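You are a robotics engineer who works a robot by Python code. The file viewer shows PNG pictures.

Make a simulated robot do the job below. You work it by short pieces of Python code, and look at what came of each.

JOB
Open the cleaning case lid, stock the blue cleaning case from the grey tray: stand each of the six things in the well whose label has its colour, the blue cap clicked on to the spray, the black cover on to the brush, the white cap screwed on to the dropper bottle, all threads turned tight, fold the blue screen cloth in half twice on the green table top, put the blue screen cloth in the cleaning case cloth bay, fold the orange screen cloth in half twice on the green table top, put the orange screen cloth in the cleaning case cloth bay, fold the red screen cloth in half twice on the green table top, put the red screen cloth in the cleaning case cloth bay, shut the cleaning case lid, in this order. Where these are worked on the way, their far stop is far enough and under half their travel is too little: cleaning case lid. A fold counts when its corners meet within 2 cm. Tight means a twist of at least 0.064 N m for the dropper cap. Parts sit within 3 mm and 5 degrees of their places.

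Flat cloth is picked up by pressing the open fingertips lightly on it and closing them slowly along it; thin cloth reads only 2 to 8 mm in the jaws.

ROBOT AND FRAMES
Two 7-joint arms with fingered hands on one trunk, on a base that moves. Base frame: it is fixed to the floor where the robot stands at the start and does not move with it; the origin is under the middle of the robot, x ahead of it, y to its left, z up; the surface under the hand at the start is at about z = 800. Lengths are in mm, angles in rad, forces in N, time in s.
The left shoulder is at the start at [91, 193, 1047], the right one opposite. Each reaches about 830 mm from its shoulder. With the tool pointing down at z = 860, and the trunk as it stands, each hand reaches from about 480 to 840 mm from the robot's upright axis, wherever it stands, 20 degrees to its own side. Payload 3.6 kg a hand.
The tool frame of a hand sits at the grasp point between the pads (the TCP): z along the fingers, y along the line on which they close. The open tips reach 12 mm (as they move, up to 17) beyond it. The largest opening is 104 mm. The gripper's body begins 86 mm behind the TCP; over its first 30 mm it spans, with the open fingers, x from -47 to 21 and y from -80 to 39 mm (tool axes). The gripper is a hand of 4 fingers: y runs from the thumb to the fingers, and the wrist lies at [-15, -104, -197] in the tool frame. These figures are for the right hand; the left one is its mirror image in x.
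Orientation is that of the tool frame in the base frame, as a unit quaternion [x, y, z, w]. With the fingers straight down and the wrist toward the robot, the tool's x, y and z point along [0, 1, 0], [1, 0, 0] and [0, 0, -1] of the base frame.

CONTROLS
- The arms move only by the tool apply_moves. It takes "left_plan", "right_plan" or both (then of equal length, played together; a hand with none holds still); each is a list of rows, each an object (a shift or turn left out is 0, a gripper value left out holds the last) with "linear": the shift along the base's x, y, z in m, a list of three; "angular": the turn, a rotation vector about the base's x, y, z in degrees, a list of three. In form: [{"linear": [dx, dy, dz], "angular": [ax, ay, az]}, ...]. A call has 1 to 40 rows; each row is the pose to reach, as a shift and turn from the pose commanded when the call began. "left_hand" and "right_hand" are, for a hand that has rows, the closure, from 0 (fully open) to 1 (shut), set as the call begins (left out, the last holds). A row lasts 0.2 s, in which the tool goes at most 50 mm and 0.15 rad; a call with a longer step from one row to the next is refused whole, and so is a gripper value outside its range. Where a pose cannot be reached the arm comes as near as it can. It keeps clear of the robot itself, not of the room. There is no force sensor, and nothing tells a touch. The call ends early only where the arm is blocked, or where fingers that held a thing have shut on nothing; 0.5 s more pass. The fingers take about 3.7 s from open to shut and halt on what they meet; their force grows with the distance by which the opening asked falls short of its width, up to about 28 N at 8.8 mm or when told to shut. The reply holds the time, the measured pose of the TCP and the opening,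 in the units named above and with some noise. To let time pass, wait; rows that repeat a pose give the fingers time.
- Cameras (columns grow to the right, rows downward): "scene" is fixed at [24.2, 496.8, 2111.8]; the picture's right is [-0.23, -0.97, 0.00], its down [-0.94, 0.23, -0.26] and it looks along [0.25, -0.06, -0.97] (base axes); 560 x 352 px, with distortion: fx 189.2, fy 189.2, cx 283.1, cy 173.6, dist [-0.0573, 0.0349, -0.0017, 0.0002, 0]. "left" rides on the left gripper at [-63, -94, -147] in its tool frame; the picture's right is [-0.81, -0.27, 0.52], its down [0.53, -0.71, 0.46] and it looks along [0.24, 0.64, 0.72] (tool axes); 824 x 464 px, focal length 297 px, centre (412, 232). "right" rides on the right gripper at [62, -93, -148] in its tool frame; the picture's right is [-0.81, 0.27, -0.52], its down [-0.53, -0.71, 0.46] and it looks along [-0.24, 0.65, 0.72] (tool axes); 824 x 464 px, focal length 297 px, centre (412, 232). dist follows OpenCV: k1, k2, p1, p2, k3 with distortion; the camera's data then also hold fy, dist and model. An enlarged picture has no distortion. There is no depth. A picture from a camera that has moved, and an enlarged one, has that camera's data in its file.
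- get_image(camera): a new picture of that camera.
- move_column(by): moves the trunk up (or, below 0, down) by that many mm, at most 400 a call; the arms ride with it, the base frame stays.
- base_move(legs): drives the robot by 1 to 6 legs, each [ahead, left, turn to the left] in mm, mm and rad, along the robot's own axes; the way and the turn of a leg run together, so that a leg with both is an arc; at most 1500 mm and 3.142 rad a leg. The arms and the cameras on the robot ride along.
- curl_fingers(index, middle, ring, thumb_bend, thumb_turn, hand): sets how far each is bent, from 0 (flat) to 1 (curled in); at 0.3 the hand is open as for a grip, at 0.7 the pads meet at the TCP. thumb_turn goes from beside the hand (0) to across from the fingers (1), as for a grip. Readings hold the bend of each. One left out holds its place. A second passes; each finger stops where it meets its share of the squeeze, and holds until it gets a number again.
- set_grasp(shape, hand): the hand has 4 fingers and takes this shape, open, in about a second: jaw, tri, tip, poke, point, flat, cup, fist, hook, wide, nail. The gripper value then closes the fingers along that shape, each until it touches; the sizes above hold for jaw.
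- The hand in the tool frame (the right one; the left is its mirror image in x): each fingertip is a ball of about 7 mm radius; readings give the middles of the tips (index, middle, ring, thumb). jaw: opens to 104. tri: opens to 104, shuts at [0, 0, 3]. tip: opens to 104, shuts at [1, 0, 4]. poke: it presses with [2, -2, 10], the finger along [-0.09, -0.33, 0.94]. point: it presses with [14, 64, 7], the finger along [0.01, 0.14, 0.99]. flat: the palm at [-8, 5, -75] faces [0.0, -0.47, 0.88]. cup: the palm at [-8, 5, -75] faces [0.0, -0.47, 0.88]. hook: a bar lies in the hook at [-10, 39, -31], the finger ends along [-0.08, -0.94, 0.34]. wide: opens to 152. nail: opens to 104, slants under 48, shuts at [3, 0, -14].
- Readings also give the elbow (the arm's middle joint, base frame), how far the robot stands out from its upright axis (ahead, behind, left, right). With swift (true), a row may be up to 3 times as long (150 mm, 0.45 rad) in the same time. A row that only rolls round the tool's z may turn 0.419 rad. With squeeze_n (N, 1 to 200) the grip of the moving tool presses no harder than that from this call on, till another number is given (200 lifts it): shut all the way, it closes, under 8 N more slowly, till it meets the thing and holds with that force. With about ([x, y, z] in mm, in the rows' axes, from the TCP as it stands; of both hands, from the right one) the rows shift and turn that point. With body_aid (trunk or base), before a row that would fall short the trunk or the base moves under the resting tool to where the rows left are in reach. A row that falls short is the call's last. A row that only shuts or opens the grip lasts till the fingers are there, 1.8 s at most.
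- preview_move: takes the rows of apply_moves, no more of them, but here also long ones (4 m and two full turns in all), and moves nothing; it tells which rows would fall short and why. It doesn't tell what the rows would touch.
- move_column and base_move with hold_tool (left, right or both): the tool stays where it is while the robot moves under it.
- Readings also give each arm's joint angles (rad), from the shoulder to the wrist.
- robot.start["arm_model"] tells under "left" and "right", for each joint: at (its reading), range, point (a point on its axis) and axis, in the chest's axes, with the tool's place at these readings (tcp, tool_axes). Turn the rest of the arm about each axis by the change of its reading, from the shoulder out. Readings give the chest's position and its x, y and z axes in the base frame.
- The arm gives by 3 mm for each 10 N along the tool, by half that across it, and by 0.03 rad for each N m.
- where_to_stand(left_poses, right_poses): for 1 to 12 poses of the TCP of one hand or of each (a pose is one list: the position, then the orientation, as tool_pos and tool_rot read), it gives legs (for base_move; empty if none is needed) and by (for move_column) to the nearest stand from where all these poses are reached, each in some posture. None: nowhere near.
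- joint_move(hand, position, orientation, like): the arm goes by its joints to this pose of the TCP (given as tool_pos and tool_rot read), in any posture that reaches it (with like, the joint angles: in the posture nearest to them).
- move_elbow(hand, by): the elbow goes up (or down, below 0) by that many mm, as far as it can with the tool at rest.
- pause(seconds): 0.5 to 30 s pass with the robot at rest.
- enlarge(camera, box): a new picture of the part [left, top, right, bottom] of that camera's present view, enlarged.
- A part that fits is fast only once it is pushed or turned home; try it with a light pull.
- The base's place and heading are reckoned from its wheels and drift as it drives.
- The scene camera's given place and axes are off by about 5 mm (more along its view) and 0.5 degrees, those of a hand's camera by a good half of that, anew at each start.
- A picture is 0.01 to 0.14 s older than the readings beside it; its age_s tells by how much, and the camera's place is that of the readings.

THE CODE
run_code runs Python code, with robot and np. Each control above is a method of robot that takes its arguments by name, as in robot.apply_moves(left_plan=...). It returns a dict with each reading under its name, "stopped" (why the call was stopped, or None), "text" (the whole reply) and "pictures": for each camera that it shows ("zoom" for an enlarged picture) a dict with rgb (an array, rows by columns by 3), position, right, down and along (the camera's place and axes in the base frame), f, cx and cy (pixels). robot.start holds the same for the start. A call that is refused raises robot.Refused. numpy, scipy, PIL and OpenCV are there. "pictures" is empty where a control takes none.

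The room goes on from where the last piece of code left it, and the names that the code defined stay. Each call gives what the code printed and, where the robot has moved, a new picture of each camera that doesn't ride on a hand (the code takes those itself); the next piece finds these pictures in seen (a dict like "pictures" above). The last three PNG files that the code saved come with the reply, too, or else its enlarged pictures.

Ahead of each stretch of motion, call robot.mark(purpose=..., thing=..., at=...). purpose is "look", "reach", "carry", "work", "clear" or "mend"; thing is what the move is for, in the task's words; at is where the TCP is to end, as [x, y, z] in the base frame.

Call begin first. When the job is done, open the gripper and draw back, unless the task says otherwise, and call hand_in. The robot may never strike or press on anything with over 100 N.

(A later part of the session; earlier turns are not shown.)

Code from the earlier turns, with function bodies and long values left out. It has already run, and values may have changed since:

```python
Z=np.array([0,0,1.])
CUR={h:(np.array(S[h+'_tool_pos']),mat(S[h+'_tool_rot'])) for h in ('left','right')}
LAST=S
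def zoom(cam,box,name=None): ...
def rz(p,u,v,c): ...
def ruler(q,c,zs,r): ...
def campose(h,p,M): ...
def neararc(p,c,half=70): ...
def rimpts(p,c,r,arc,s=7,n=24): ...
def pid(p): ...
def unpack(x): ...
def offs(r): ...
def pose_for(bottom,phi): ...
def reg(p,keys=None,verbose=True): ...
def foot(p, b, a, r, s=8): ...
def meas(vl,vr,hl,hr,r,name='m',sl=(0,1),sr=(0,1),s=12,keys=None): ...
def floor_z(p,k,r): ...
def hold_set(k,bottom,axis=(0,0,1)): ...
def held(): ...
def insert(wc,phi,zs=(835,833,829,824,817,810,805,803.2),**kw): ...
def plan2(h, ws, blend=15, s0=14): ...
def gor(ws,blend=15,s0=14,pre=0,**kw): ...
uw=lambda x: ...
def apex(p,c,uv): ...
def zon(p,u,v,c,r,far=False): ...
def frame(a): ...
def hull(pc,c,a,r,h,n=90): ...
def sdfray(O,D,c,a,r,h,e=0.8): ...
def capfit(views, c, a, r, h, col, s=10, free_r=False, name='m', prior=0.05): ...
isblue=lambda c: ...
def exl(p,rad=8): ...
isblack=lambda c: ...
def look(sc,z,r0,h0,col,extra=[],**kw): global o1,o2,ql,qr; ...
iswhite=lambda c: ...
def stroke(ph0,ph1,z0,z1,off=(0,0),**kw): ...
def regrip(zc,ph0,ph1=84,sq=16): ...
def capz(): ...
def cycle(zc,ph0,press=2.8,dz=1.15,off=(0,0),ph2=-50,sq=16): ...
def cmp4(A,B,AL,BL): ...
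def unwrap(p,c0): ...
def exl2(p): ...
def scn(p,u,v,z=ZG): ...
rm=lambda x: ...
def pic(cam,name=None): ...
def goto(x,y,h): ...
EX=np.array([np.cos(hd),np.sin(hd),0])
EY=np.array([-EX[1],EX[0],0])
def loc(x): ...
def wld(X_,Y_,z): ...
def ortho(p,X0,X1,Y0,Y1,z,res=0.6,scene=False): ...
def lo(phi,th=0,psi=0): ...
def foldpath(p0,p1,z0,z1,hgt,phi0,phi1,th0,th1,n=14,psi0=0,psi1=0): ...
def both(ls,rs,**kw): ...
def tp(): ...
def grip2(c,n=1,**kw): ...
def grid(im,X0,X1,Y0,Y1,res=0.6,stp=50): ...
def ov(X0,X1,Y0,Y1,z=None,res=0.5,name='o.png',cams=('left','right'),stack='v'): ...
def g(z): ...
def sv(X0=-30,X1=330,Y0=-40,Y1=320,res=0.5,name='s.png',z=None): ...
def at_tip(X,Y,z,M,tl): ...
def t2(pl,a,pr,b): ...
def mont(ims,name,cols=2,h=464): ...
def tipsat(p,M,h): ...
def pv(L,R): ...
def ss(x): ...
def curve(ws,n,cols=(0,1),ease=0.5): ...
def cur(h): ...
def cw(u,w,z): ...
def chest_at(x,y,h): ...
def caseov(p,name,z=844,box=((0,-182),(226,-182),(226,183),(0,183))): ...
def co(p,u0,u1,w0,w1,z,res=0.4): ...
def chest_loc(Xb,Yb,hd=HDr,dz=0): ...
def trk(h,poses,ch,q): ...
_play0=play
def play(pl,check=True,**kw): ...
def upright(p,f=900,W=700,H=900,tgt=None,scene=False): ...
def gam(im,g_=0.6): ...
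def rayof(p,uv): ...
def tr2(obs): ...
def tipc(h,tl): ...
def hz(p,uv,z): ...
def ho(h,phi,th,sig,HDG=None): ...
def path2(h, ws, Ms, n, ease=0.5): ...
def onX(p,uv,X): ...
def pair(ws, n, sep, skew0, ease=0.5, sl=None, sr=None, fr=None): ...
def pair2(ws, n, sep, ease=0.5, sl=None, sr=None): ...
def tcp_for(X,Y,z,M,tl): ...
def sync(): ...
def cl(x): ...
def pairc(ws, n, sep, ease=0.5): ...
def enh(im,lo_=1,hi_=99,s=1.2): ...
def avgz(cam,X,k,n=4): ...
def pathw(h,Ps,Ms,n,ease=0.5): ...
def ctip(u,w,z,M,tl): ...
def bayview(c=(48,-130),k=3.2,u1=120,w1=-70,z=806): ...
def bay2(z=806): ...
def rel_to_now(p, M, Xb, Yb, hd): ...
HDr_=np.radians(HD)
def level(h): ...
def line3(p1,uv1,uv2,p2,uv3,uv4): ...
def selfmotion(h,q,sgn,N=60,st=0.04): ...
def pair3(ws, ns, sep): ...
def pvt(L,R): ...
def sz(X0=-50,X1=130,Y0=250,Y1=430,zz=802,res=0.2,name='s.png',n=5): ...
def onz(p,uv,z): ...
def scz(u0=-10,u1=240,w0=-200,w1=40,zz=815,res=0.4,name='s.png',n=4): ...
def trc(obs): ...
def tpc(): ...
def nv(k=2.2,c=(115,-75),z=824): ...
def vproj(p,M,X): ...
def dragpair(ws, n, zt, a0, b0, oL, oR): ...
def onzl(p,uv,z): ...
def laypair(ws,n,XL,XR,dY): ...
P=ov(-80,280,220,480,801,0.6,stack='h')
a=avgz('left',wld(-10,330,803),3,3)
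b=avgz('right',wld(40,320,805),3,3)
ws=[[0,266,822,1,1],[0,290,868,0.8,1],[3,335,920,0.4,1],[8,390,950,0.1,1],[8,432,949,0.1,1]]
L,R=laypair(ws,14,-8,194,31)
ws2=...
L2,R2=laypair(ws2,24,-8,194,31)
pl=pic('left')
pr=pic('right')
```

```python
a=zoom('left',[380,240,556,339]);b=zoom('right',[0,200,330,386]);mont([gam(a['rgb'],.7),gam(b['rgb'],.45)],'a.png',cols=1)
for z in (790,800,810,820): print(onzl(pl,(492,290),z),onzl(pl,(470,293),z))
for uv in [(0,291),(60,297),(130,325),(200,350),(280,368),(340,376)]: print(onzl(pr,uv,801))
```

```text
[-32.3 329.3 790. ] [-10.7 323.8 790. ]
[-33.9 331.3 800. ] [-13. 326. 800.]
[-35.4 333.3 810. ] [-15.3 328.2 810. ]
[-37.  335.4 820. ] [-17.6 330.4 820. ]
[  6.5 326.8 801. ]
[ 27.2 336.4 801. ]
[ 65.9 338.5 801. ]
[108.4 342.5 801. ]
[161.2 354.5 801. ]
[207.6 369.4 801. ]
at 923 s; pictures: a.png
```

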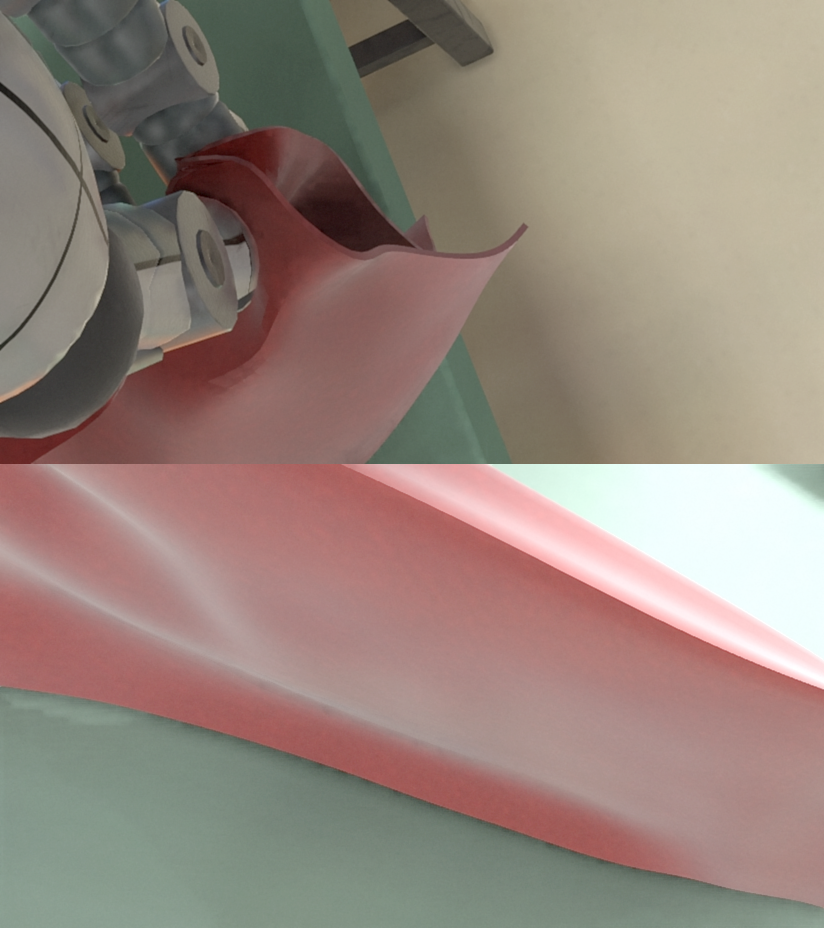

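```python
import linecache,re
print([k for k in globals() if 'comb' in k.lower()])
ks=[k for k in linecache.cache if not k.endswith('.py') or 'site-packages' not in k and '/usr/' not in k]
print(len(ks),ks[:3],ks[-3:])
hits=[]
for k in ks:
    try: src=''.join(linecache.cache[k][2])
    except Exception: continue
    if re.search(r'-22\b',src) and re.search(r'821',src): hits.append((k,src))
for k,s in hits[:8]: print('#####',k);print(s[:1500])
```

```text
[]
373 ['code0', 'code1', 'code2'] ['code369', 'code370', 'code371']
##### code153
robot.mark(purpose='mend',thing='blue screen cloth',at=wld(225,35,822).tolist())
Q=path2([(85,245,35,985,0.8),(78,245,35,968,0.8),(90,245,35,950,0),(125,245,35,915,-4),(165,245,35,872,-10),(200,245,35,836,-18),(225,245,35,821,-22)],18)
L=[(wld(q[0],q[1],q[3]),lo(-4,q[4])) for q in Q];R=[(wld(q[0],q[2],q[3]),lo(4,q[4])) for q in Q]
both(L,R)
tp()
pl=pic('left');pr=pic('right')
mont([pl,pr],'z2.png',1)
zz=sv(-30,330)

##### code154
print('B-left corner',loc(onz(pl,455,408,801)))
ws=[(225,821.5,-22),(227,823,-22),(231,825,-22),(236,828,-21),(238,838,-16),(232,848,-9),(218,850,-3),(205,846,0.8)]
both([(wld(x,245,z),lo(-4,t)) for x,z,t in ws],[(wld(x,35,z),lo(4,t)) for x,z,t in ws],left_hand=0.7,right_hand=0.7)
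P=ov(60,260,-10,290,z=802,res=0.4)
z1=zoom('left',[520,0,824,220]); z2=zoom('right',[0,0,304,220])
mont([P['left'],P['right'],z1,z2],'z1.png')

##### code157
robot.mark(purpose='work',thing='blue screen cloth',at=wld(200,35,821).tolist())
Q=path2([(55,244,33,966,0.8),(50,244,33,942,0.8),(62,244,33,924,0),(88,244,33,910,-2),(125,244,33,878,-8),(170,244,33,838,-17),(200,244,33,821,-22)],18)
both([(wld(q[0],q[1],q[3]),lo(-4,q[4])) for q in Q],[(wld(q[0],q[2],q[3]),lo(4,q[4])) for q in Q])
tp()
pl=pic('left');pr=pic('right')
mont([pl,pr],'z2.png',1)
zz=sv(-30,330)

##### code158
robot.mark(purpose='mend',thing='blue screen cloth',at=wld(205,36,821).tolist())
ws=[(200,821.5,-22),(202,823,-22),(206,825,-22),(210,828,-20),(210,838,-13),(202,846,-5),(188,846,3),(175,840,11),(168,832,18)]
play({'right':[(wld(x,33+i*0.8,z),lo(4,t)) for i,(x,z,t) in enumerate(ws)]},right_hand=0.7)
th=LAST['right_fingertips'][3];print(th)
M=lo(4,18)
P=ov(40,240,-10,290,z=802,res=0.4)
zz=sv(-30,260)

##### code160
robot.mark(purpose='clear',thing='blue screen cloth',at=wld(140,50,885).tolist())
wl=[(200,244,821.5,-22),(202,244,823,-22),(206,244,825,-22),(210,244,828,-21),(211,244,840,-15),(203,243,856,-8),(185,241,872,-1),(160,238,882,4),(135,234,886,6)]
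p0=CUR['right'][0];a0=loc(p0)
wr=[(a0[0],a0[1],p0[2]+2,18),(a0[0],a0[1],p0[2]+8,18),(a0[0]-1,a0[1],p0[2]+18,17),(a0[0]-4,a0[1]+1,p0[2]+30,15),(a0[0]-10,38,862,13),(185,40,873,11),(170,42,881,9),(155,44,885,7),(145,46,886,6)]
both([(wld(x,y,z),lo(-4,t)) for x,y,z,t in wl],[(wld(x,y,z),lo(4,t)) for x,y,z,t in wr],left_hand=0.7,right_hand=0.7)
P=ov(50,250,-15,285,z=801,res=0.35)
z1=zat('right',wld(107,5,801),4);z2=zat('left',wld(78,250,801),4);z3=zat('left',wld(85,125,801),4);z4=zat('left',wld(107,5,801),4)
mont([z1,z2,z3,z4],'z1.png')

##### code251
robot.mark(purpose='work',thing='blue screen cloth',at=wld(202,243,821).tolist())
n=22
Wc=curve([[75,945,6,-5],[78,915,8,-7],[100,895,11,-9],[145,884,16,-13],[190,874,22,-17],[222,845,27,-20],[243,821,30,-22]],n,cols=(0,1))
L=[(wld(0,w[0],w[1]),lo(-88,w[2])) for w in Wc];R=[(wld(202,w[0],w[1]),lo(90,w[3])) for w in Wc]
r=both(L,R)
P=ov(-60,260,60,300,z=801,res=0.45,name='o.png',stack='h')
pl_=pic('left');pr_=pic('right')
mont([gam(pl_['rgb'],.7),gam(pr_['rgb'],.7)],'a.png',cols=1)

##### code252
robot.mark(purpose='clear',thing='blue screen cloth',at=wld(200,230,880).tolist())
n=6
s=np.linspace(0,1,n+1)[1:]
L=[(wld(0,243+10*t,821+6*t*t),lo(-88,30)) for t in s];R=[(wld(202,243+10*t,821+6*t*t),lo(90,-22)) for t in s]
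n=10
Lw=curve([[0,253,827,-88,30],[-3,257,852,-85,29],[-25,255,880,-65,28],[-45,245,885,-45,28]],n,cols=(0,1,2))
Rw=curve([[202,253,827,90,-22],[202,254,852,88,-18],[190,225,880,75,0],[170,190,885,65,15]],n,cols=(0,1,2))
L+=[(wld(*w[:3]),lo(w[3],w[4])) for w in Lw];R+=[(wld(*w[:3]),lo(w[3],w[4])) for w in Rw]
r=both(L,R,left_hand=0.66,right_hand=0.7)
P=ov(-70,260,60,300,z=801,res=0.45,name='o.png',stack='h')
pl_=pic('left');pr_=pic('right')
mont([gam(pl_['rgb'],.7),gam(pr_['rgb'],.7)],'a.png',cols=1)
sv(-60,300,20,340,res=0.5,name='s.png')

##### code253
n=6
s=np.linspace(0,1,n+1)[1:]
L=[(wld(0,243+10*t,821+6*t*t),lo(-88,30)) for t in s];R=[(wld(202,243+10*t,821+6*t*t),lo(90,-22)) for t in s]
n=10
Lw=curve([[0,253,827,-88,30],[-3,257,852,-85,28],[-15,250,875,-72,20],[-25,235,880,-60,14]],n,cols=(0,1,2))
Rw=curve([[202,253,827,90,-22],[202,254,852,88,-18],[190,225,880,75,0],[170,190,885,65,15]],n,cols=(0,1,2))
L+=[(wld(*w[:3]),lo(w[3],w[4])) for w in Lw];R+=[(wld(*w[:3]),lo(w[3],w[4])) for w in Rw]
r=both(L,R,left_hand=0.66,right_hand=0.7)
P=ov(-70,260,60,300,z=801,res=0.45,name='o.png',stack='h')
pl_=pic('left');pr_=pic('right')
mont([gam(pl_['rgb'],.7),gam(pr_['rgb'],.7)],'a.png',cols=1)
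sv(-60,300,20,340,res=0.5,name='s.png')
at 923 s; pictures: none, as the robot has not moved
```

```python
cL=cur('left');print(cL,cur('right'))
def layrows(ws,XL,XR,dY):
    return [(wld(XL+dx,Y,z),lo(-90+7*k,-22*s)) for dx,Y,z,s,k in ws],[(wld(XR+dx,Y+dY*k,z),lo(88+3*k,30*s)) for dx,Y,z,s,k in ws]
ws=[[1,cL[1],cL[2],0.52,1],[3,385,948,0.4,1],[5,440,954,0.3,1],[6,488,951,0.25,1]]
L,R=laypair(ws,10,-7.5,193.5,31)
sw=[[5,428,938,0.4,1],[2,348,911,0.6,1],[0,300,877,0.8,1],[0,279,849,0.92,1],[0,270,833,0.98,1],[0,267,825,1,1],[0,266,822,1,1]]
L2,R2=layrows(sw,-7.5,193.5,31)
print(pvt(L+L2,R+R2))
r=both(L,R)
pl=pic('left');pr=pic('right');mont([gam(pl['rgb'],.8),gam(pr['rgb'],.7)],'a.png',cols=1)
```

```text
[ -7.78 337.48 918.9 ] [194.22 368.48 918.9 ]
every row is in reach
left at [-89.1 421.9 950.7] err [ 0.13  0.04 -0.3 ] ang [-0.01  0.26  0.05] open 2.6 t 926.1
right at [-87.1 625.5 953.3] err [1.3  0.27 2.3 ] ang [ 0.34 -0.45  0.01] open 0.0 t 926.1
at 926 s; pictures: scene, a.png
```

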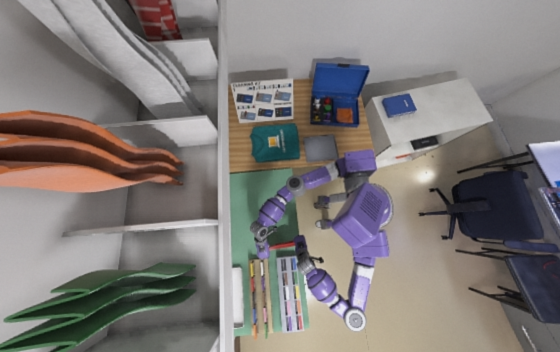

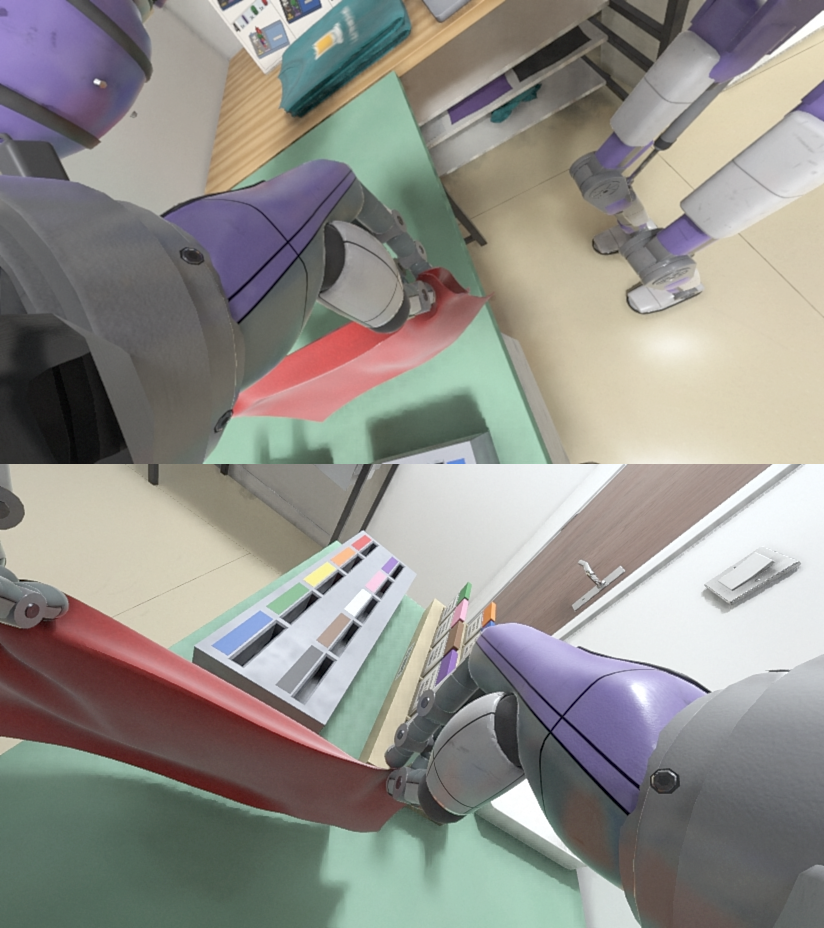

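```python
robot.mark(purpose='work',thing='red screen cloth',at=[float(v) for v in L2[-1][0]])
r=_play0({'left':L2,'right':R2},False,swift=True);tp();print(LAST['left_fingertips'],LAST['right_fingertips'])
P=ov(-80,280,220,480,801,0.6,stack='h');_=sv(-80,280,220,480,0.5)
mont([gam(P['left']['rgb'],.8),gam(P['right']['rgb'],.8)],'a.png',cols=1)
```

```text
left at [129.2 381.2 821.2] err [ 0.1 -0.  -0.8] ang [ 0.18 -0.07 -0.02] open 2.6 t 928.2
right at [131.2 584.6 824.4] err [1.27 0.02 2.4 ] ang [ 0.33 -0.35 -0.41] open 0.0 t 928.2
left [[-13.5, 258.3, 814.6], [3.6, 266.5, 818.5], [-9.7, 269.5, 821.5]]
right [[185.6, 295.3, 821.1], [204.0, 295.8, 821.6], [195.2, 283.8, 815.2]]
[[-6.9, 8.8, 3.5], [11.1, 1.7, 2.3], [27.1, 1.8, 0.5], [-1.8, -3.7, 1.2]] [[8.1, -1.9, 2.6], [-10.3, -1.5, 2.5], [-28.0, 0.5, -0.5], [-1.3, -15.0, 2.1]]
at 928 s; pictures: scene, o.png, s.png, a.png
```

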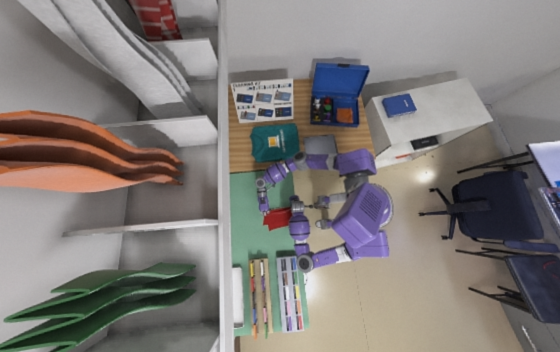

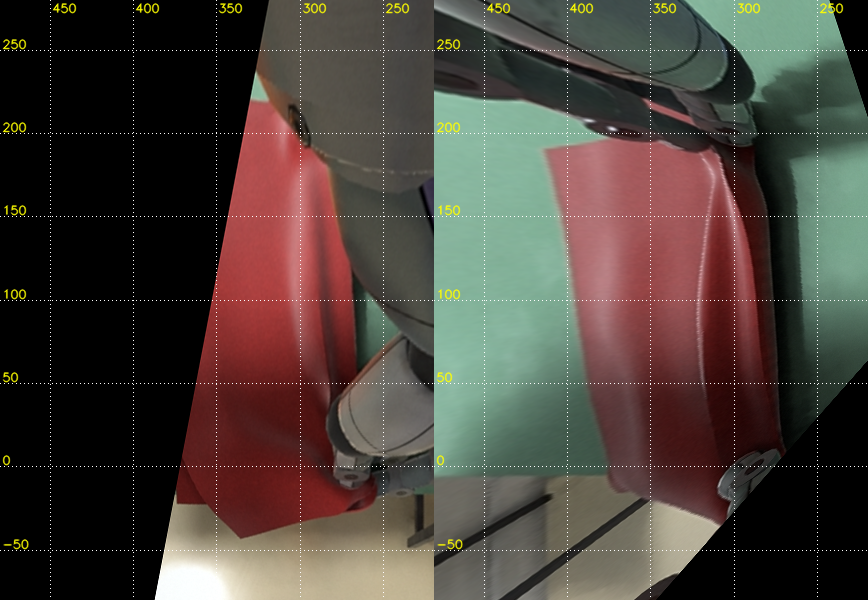

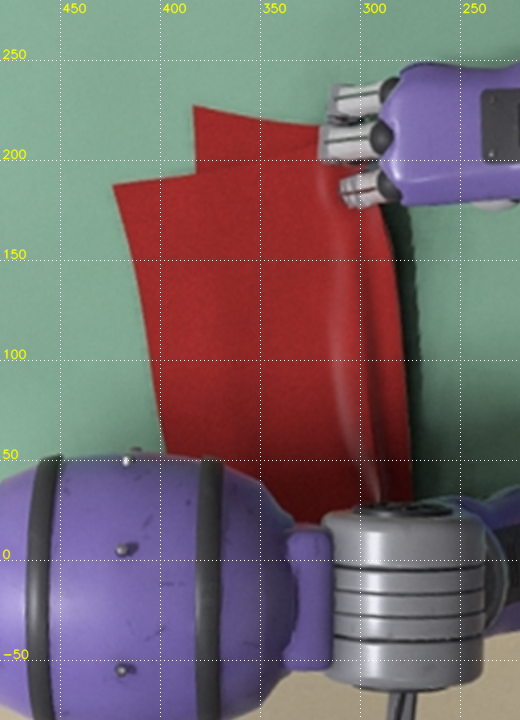

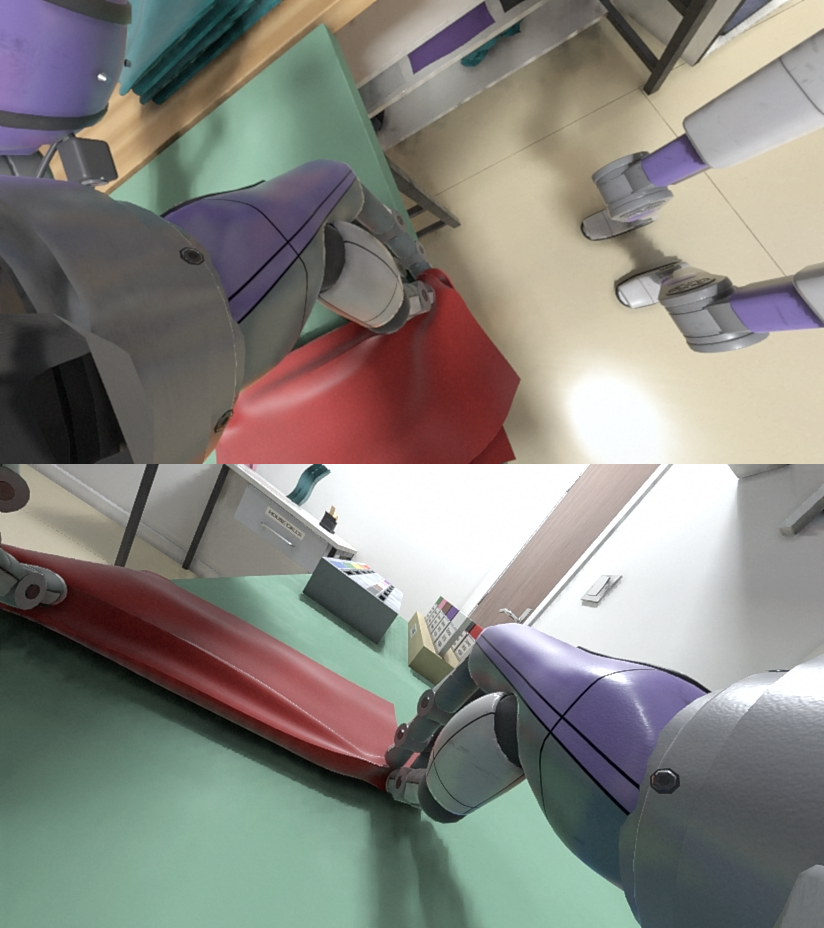

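```python
pl0,Ml0=CUR['left'];pr0,Mr0=CUR['right']
r=both([(pl0-EX*11*t-EY*1*t,Ml0) for t in (.25,.7,1)],[(pr0-EX*11*t-EY*1*t,Mr0) for t in (.25,.7,1)])
robot.mark(purpose='reach',thing='red screen cloth',at=wld(160,405,850).tolist())
n=6;s=np.linspace(0,1,n+1)[1:]
pl0,Ml0=CUR['left'];pr0,Mr0=CUR['right']
L=[(pl0-EY*8*t+Z*5*t*t,Ml0) for t in s];R=[(pr0-EY*8*t+Z*5*t*t,Mr0) for t in s]
ML=lo(-80,18);MR=lo(85,18)
sv_=dict(CUR);CUR['left']=L[-1];CUR['right']=R[-1]
L+=path2('left',[(-18,257,853),(0,288,868),(16,312,856)],[lo(-82,-15),lo(-80,5),ML],10)
R+=path2('right',[(182,290,853),(168,345,868),(158,400,856)],[lo(90,27),lo(87,22),MR],10)
CUR.update(sv_)
r=both(L,R,left_hand=0.7,right_hand=0.7);tp()
P=ov(-80,260,220,460,z=801,res=0.45,name='o.png',stack='h');_=sv(-80,280,200,480,res=0.45,name='s.png')
mont([gam(P['left']['rgb'],.8),gam(P['right']['rgb'],.8)],'a.png',cols=1)
```

```text
left at [128.3 370.2 821.7] err [-0.07  0.02 -0.3 ] ang [ 0.18 -0.07 -0.02] open 2.6 t 929.3
right at [129.9 574.1 824.4] err [0.71 0.54 2.4 ] ang [ 0.26 -0.45 -0.31] open 0.0 t 929.3
left at [ 87.7 412.2 855.5] err [ 0.36  0.59 -0.5 ] ang [ 0.18  0.1  -0.07] open 32.2 t 933.0
right at [ 23.2 566.6 858. ] err [0.56 0.97 2.  ] ang [ 0.19 -0.16 -0.25] open 29.9 t 933.0
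left [[15.1, 287.4, 858.6], [32.1, 291.5, 859.4], [12.8, 332.8, 845.6]]
right [[154.9, 421.9, 860.9], [172.4, 421.6, 861.0], [156.8, 378.1, 848.0]]
at 933 s; pictures: scene, o.png, s.png, a.png
```

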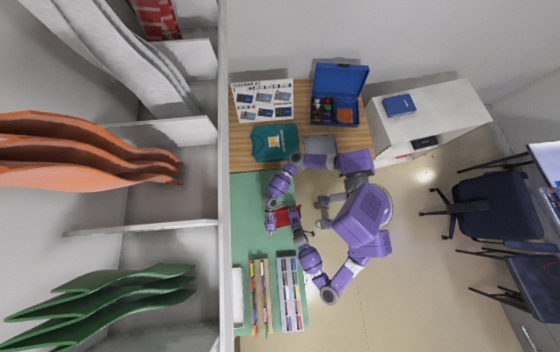

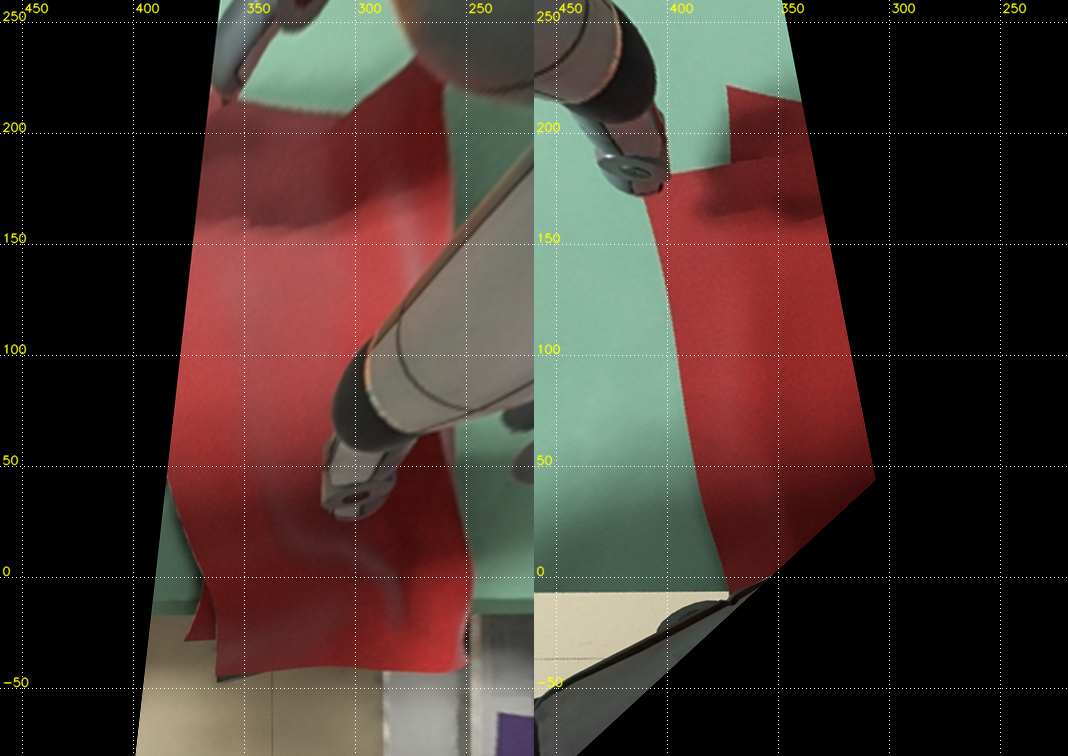

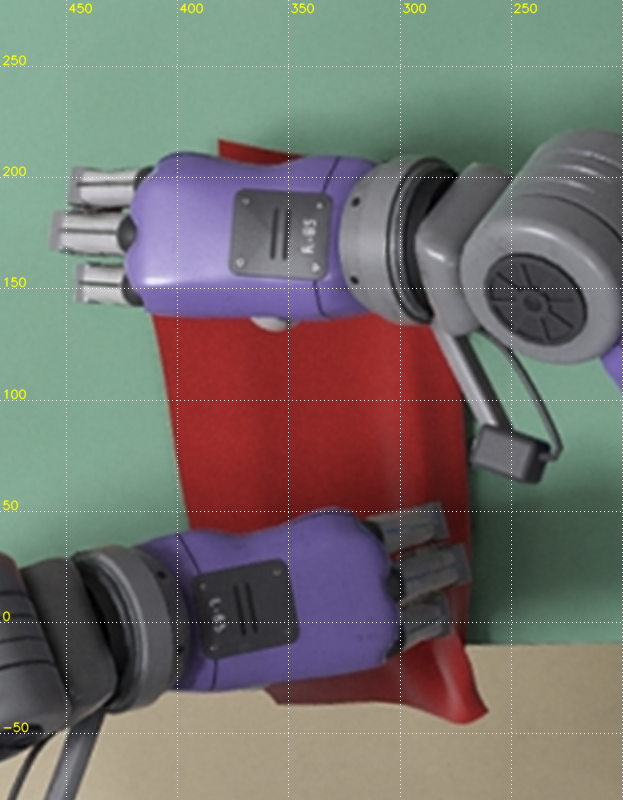

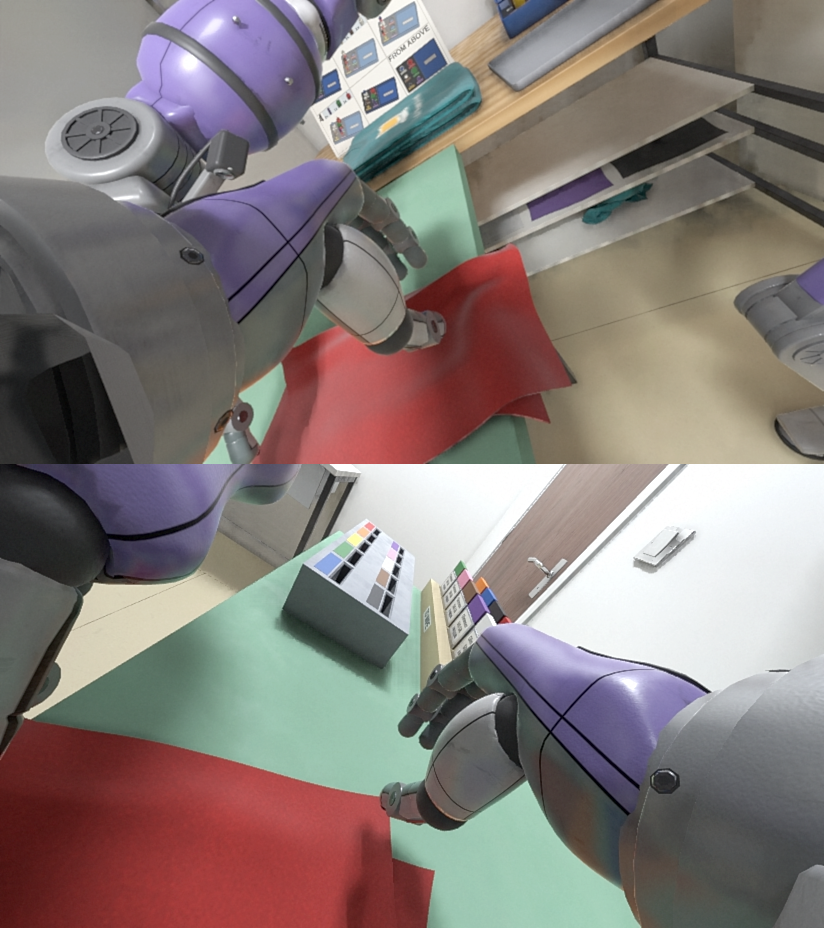

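```python
robot.mark(purpose='work',thing='red screen cloth',at=wld(190,355,820).tolist())
TL=np.array(LAST['left_fingertips'][3]);TR=np.array(LAST['right_fingertips'][3])
L=[at_tip(*q,ML,TL) for q in [(13,338,838),(14,344,824),(14,346,814),(14,346,809.8)]]
R=[at_tip(*q,MR,TR) for q in [(158,373,838),(160,367,824),(160,365,813),(160,365,809)]]
s=[.04,.13,.27,.43,.59,.73,.84,.9]
L+=[at_tip(14+30*t,346+5*t,809.8,lo(-80-14*t,18),TL) for t in s];R+=[at_tip(160+30*t,365-32*t,809.2,lo(85-14*t,18),TR) for t in s]
r=both(L,R);tp()
P=ov(-80,260,220,460,z=801,res=0.45,name='o.png',stack='h');_=sv(-80,280,200,480,res=0.45,name='s.png')
mont([gam(P['left']['rgb'],.8),gam(P['right']['rgb'],.8)],'a.png',cols=1)
```

```text
left at [ 74.4 437.9 820.2] err [ 0.18 -0.32  0.51] ang [ 0.29  0.06 -0.02] open 33.3 t 935.9
right at [ 72.  594.5 822. ] err [0.94 0.29 2.75] ang [ 0.29 -0.51 -0.12] open 29.9 t 935.9
left [[33.1, 305.5, 823.3], [50.6, 305.8, 824.1], [40.8, 350.3, 810.4]]
right [[195.0, 378.5, 824.8], [212.0, 374.4, 825.0], [187.5, 335.2, 812.1]]
at 936 s; pictures: scene, o.png, s.png, a.png
```

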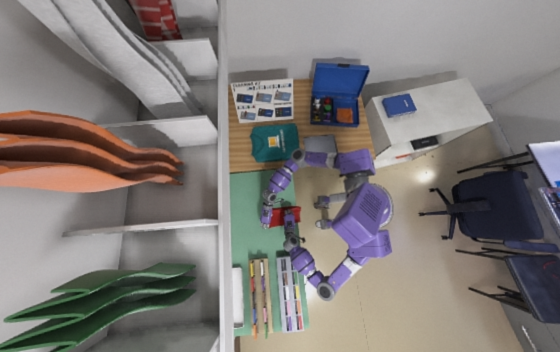

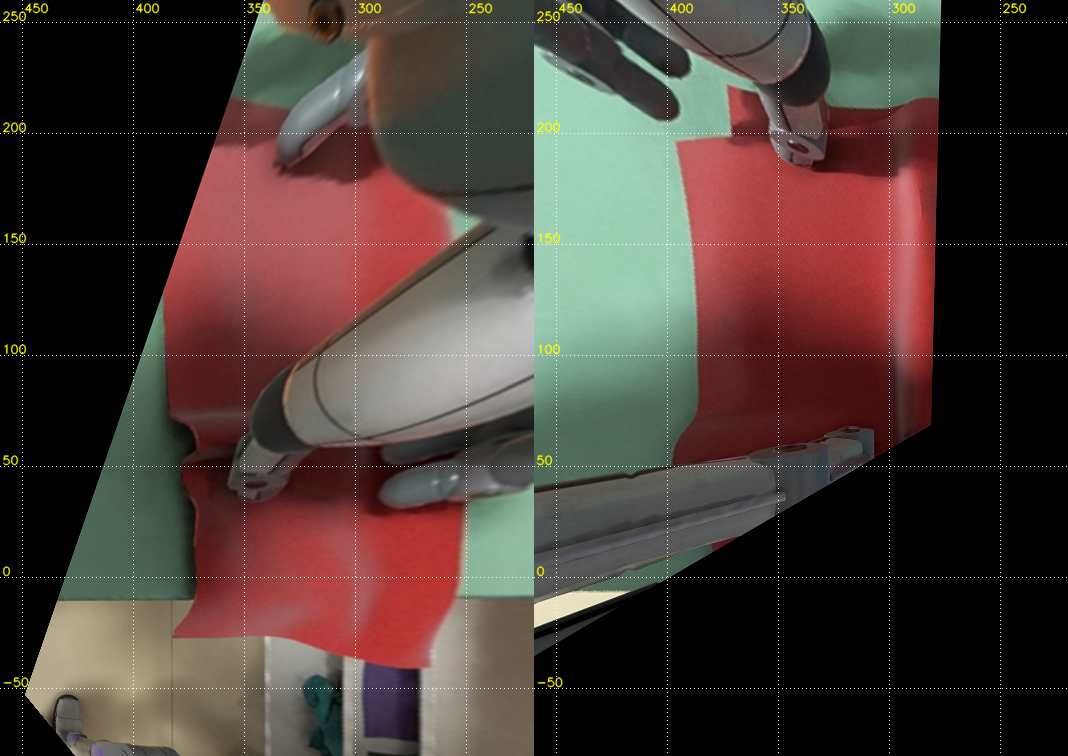

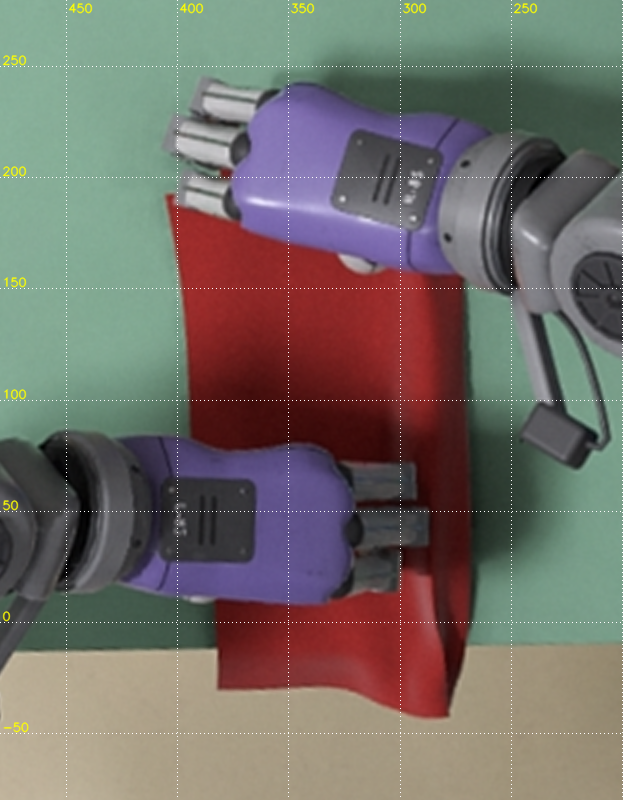

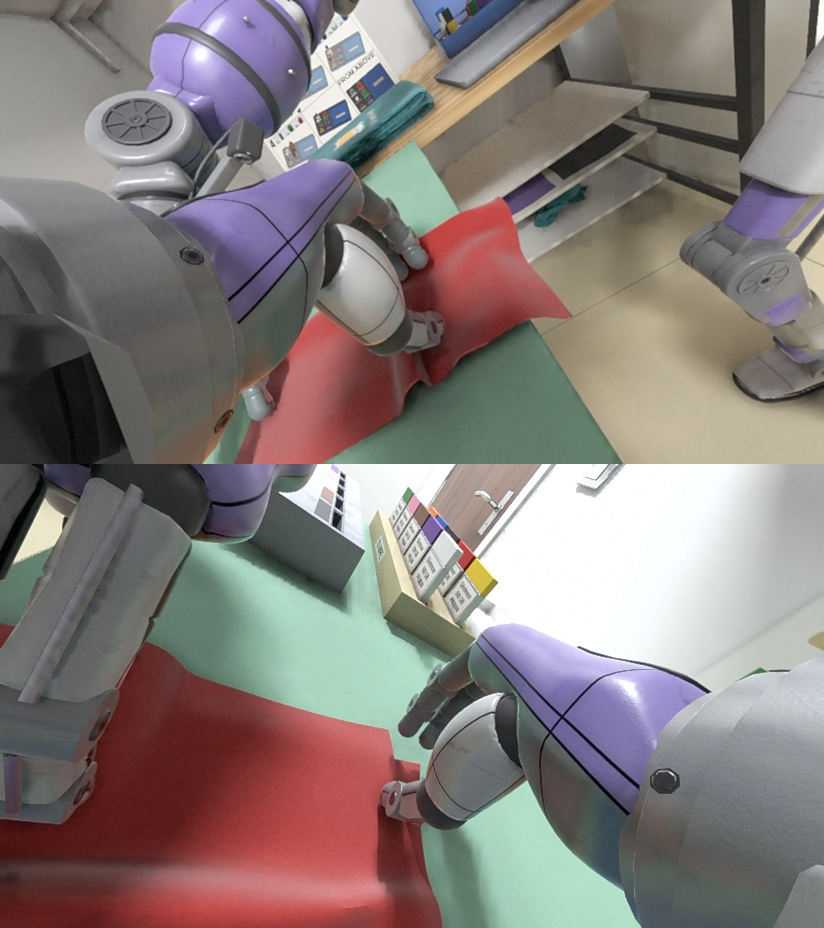

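```python
MRa=lo(74,18)
R=[at_tip(*q,MRa,TR) for q in [(185,339,812),(180,348,812),(177,353,810),(177,353,807),(177,353,806.8)]]
s=[.08,.25,.45,.65,.8,.88]
R+=[at_tip(177+24*t,353-22*t,806.8,lo(74-6*t,18),TR) for t in s]
r=play({'right':R});tp()
P=ov(-80,260,220,460,z=801,res=0.45,name='o.png',stack='h');_=sv(-80,280,200,480,res=0.45,name='s.png')
a=avgz('left',wld(20,365,802),2.6,2);b=avgz('right',wld(200,355,802),3,2);mont([gam(a['rgb'],.7),gam(b['rgb'],.7)],'a.png',cols=1)
```

```text
right at [ 76.1 605.9 820.7] err [ 0.1  -0.1   3.85] ang [ 0.1  -0.15 -0.28] open 29.6 t 938.6
left [[33.5, 305.7, 823.5], [51.0, 305.9, 824.3], [41.2, 350.4, 810.5]]
right [[208.4, 376.1, 823.6], [225.1, 370.8, 823.7], [196.9, 334.4, 810.1]]
at 939 s; pictures: scene, o.png, s.png, a.png
```

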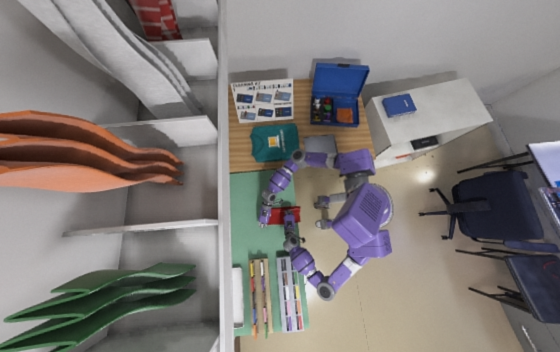

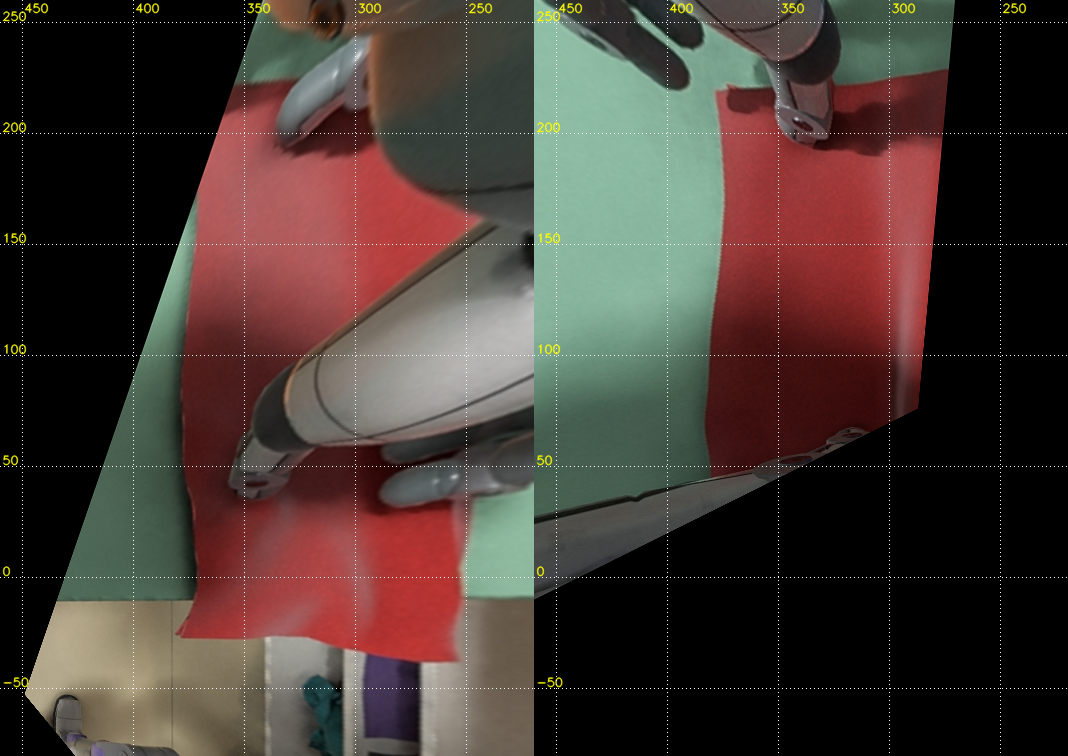

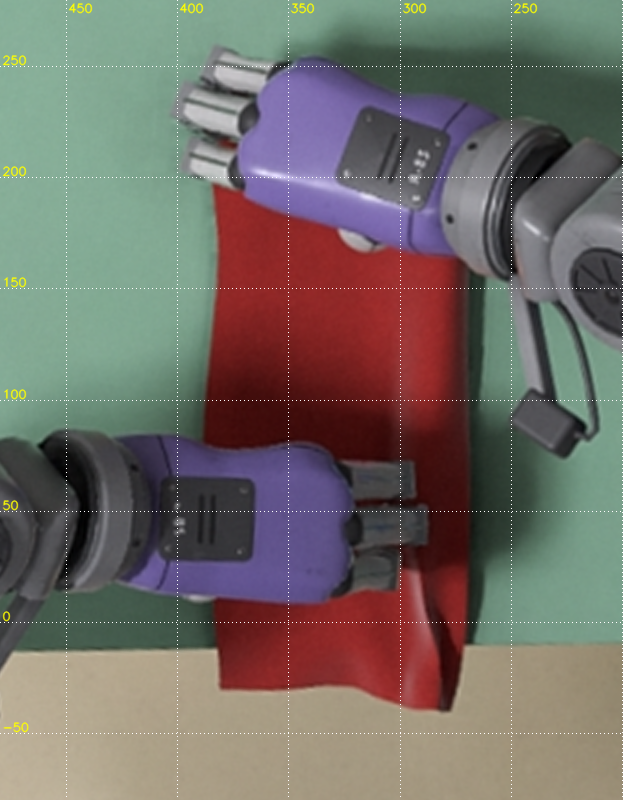

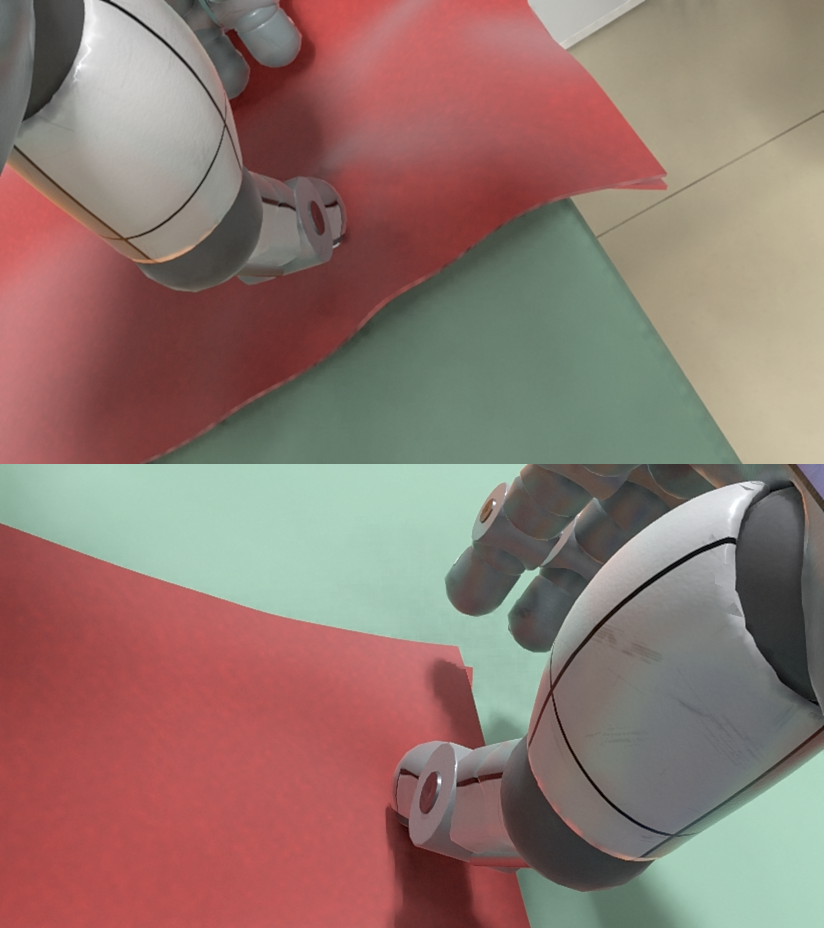

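```python
MLb=CUR['left'][1];MRb=CUR['right'][1]
l0=tipc('left',TL);r0=tipc('right',TR);print(l0,r0)
L=[at_tip(*l0,MLb,TL)]*2+[at_tip(l0[0],l0[1],z,MLb,TL) for z in (814,826)]+[at_tip(l0[0]-3,l0[1],845,MLb,TL),at_tip(l0[0]-8,l0[1],862,MLb,TL)]
R=[at_tip(r0[0]+1*t,r0[1]-4.5*t,r0[2],MRb,TR) for t in (.5,1)]+[at_tip(r0[0]+1,r0[1]-4.5,z,MRb,TR) for z in (813,826)]+[at_tip(r0[0]-2,r0[1]-4,845,MRb,TR),at_tip(r0[0]-10,r0[1]-4,862,MRb,TR)]
r=both(L,R);tp()
P=ov(-80,260,220,460,z=801,res=0.45,name='o.png',stack='h')
a=avgz('left',wld(-15,365,802),4,2);b=avgz('right',wld(215,355,802),3.5,2);mont([gam(a['rgb'],.7),gam(b['rgb'],.7)],'a.png',cols=1)
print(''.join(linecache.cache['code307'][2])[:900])
```

```text
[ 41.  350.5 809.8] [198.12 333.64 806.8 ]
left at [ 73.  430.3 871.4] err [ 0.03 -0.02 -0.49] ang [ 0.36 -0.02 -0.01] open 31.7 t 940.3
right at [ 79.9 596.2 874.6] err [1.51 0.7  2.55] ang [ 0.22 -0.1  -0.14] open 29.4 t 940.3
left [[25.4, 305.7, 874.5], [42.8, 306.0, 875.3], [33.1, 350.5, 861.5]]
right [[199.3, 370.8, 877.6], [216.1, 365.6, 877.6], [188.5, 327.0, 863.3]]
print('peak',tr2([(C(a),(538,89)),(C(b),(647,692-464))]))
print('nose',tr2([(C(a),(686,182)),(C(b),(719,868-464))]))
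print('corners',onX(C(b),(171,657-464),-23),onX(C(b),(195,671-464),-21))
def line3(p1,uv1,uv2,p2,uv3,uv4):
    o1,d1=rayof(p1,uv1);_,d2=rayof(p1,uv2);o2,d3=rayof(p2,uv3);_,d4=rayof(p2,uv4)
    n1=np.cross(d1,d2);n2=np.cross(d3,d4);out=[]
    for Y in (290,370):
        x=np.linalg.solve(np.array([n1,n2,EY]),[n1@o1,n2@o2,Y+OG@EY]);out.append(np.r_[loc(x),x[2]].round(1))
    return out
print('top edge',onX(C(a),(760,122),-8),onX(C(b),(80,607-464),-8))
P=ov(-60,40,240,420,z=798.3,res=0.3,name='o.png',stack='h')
at 940 s; pictures: scene, o.png, a.png
```

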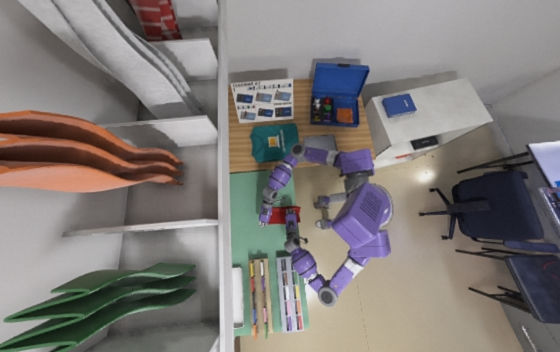

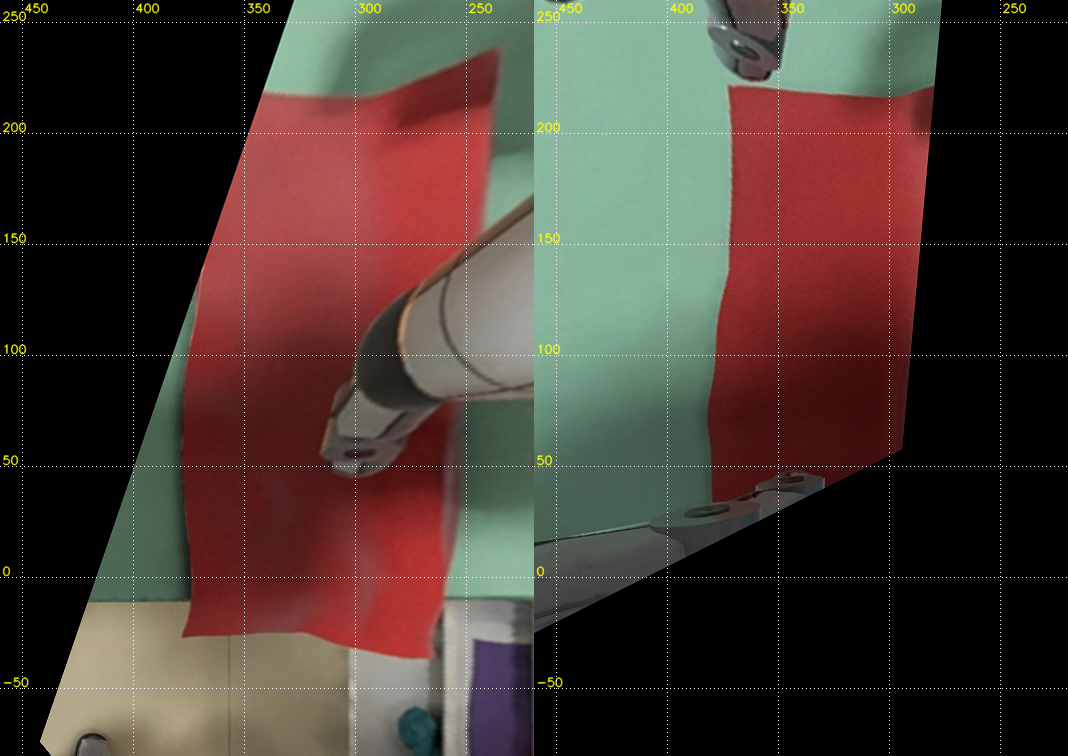

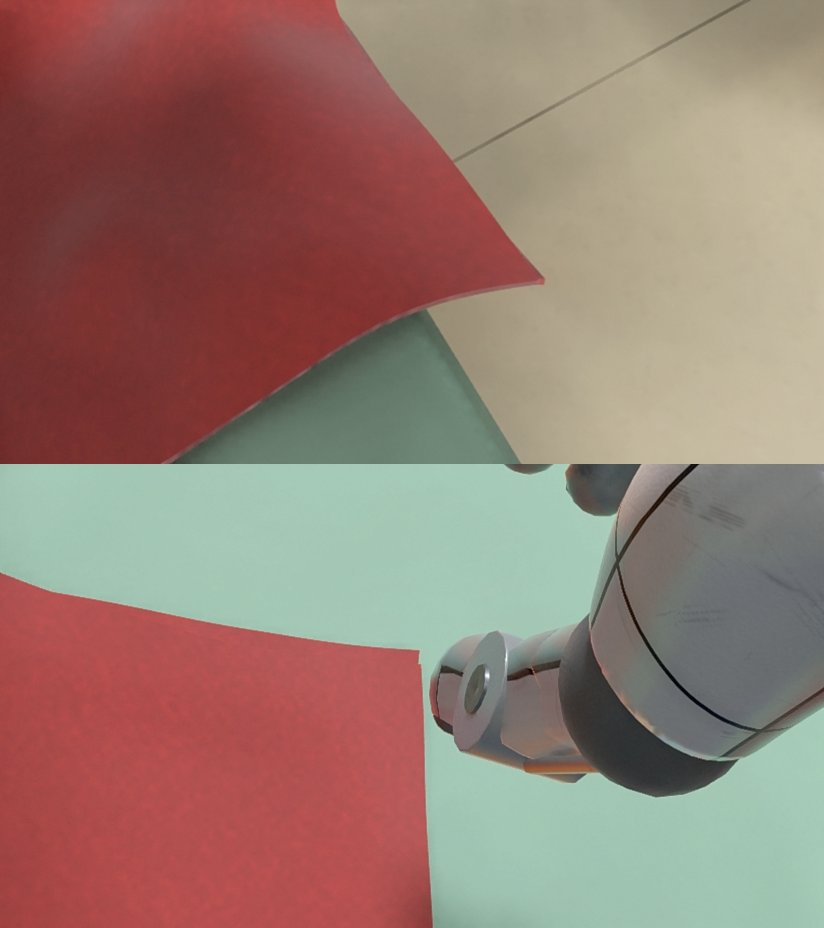

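```python
robot.mark(purpose='reach',thing='red screen cloth',at=wld(-60,283,803).tolist())
SYNCREF={h:pic(h) for h in ('left','right')}
b=wld(-517,322,0);r=goto(b[0],b[1],HDr_-0.01);sync()
print(cur('left'),cur('right'),loc(np.r_[LAST['robot x, y, heading'][:2],0]))
ML=ho('left',0,66,29);MR=ho('right',0,66,21)
n=14
L=path2('left',[(-125,350,855),(-95,357,818),(-60,357,802)],[ho('left',-32,36,16),ho('left',-6,60,26),ML],n)
R=path2('right',[(0,305,885),(-55,287,875),(-80,281,835),(-60,283,802)],[lo(52,26),ho('right',16,44,12),ho('right',2,58,19),MR],n)
print(pvt(L,R))
P=ov(-60,240,220,420,z=800,res=0.45,name='o.png',stack='h')
```

```text
base [-8.1, -113.9, 1.405] None [3.3, -68.6, 1202.1] [0.1488, 0.8868, -0.4375] t 942.1
left moved since [ 0.1  0.  -0. ]
right moved since [ 0.2 -0.1  0. ]
[-134.89  346.05  871.68] [ 29.66 368.87 874.31] [-517.97  324.06]
every row is in reach
at 942 s; pictures: scene, o.png
```

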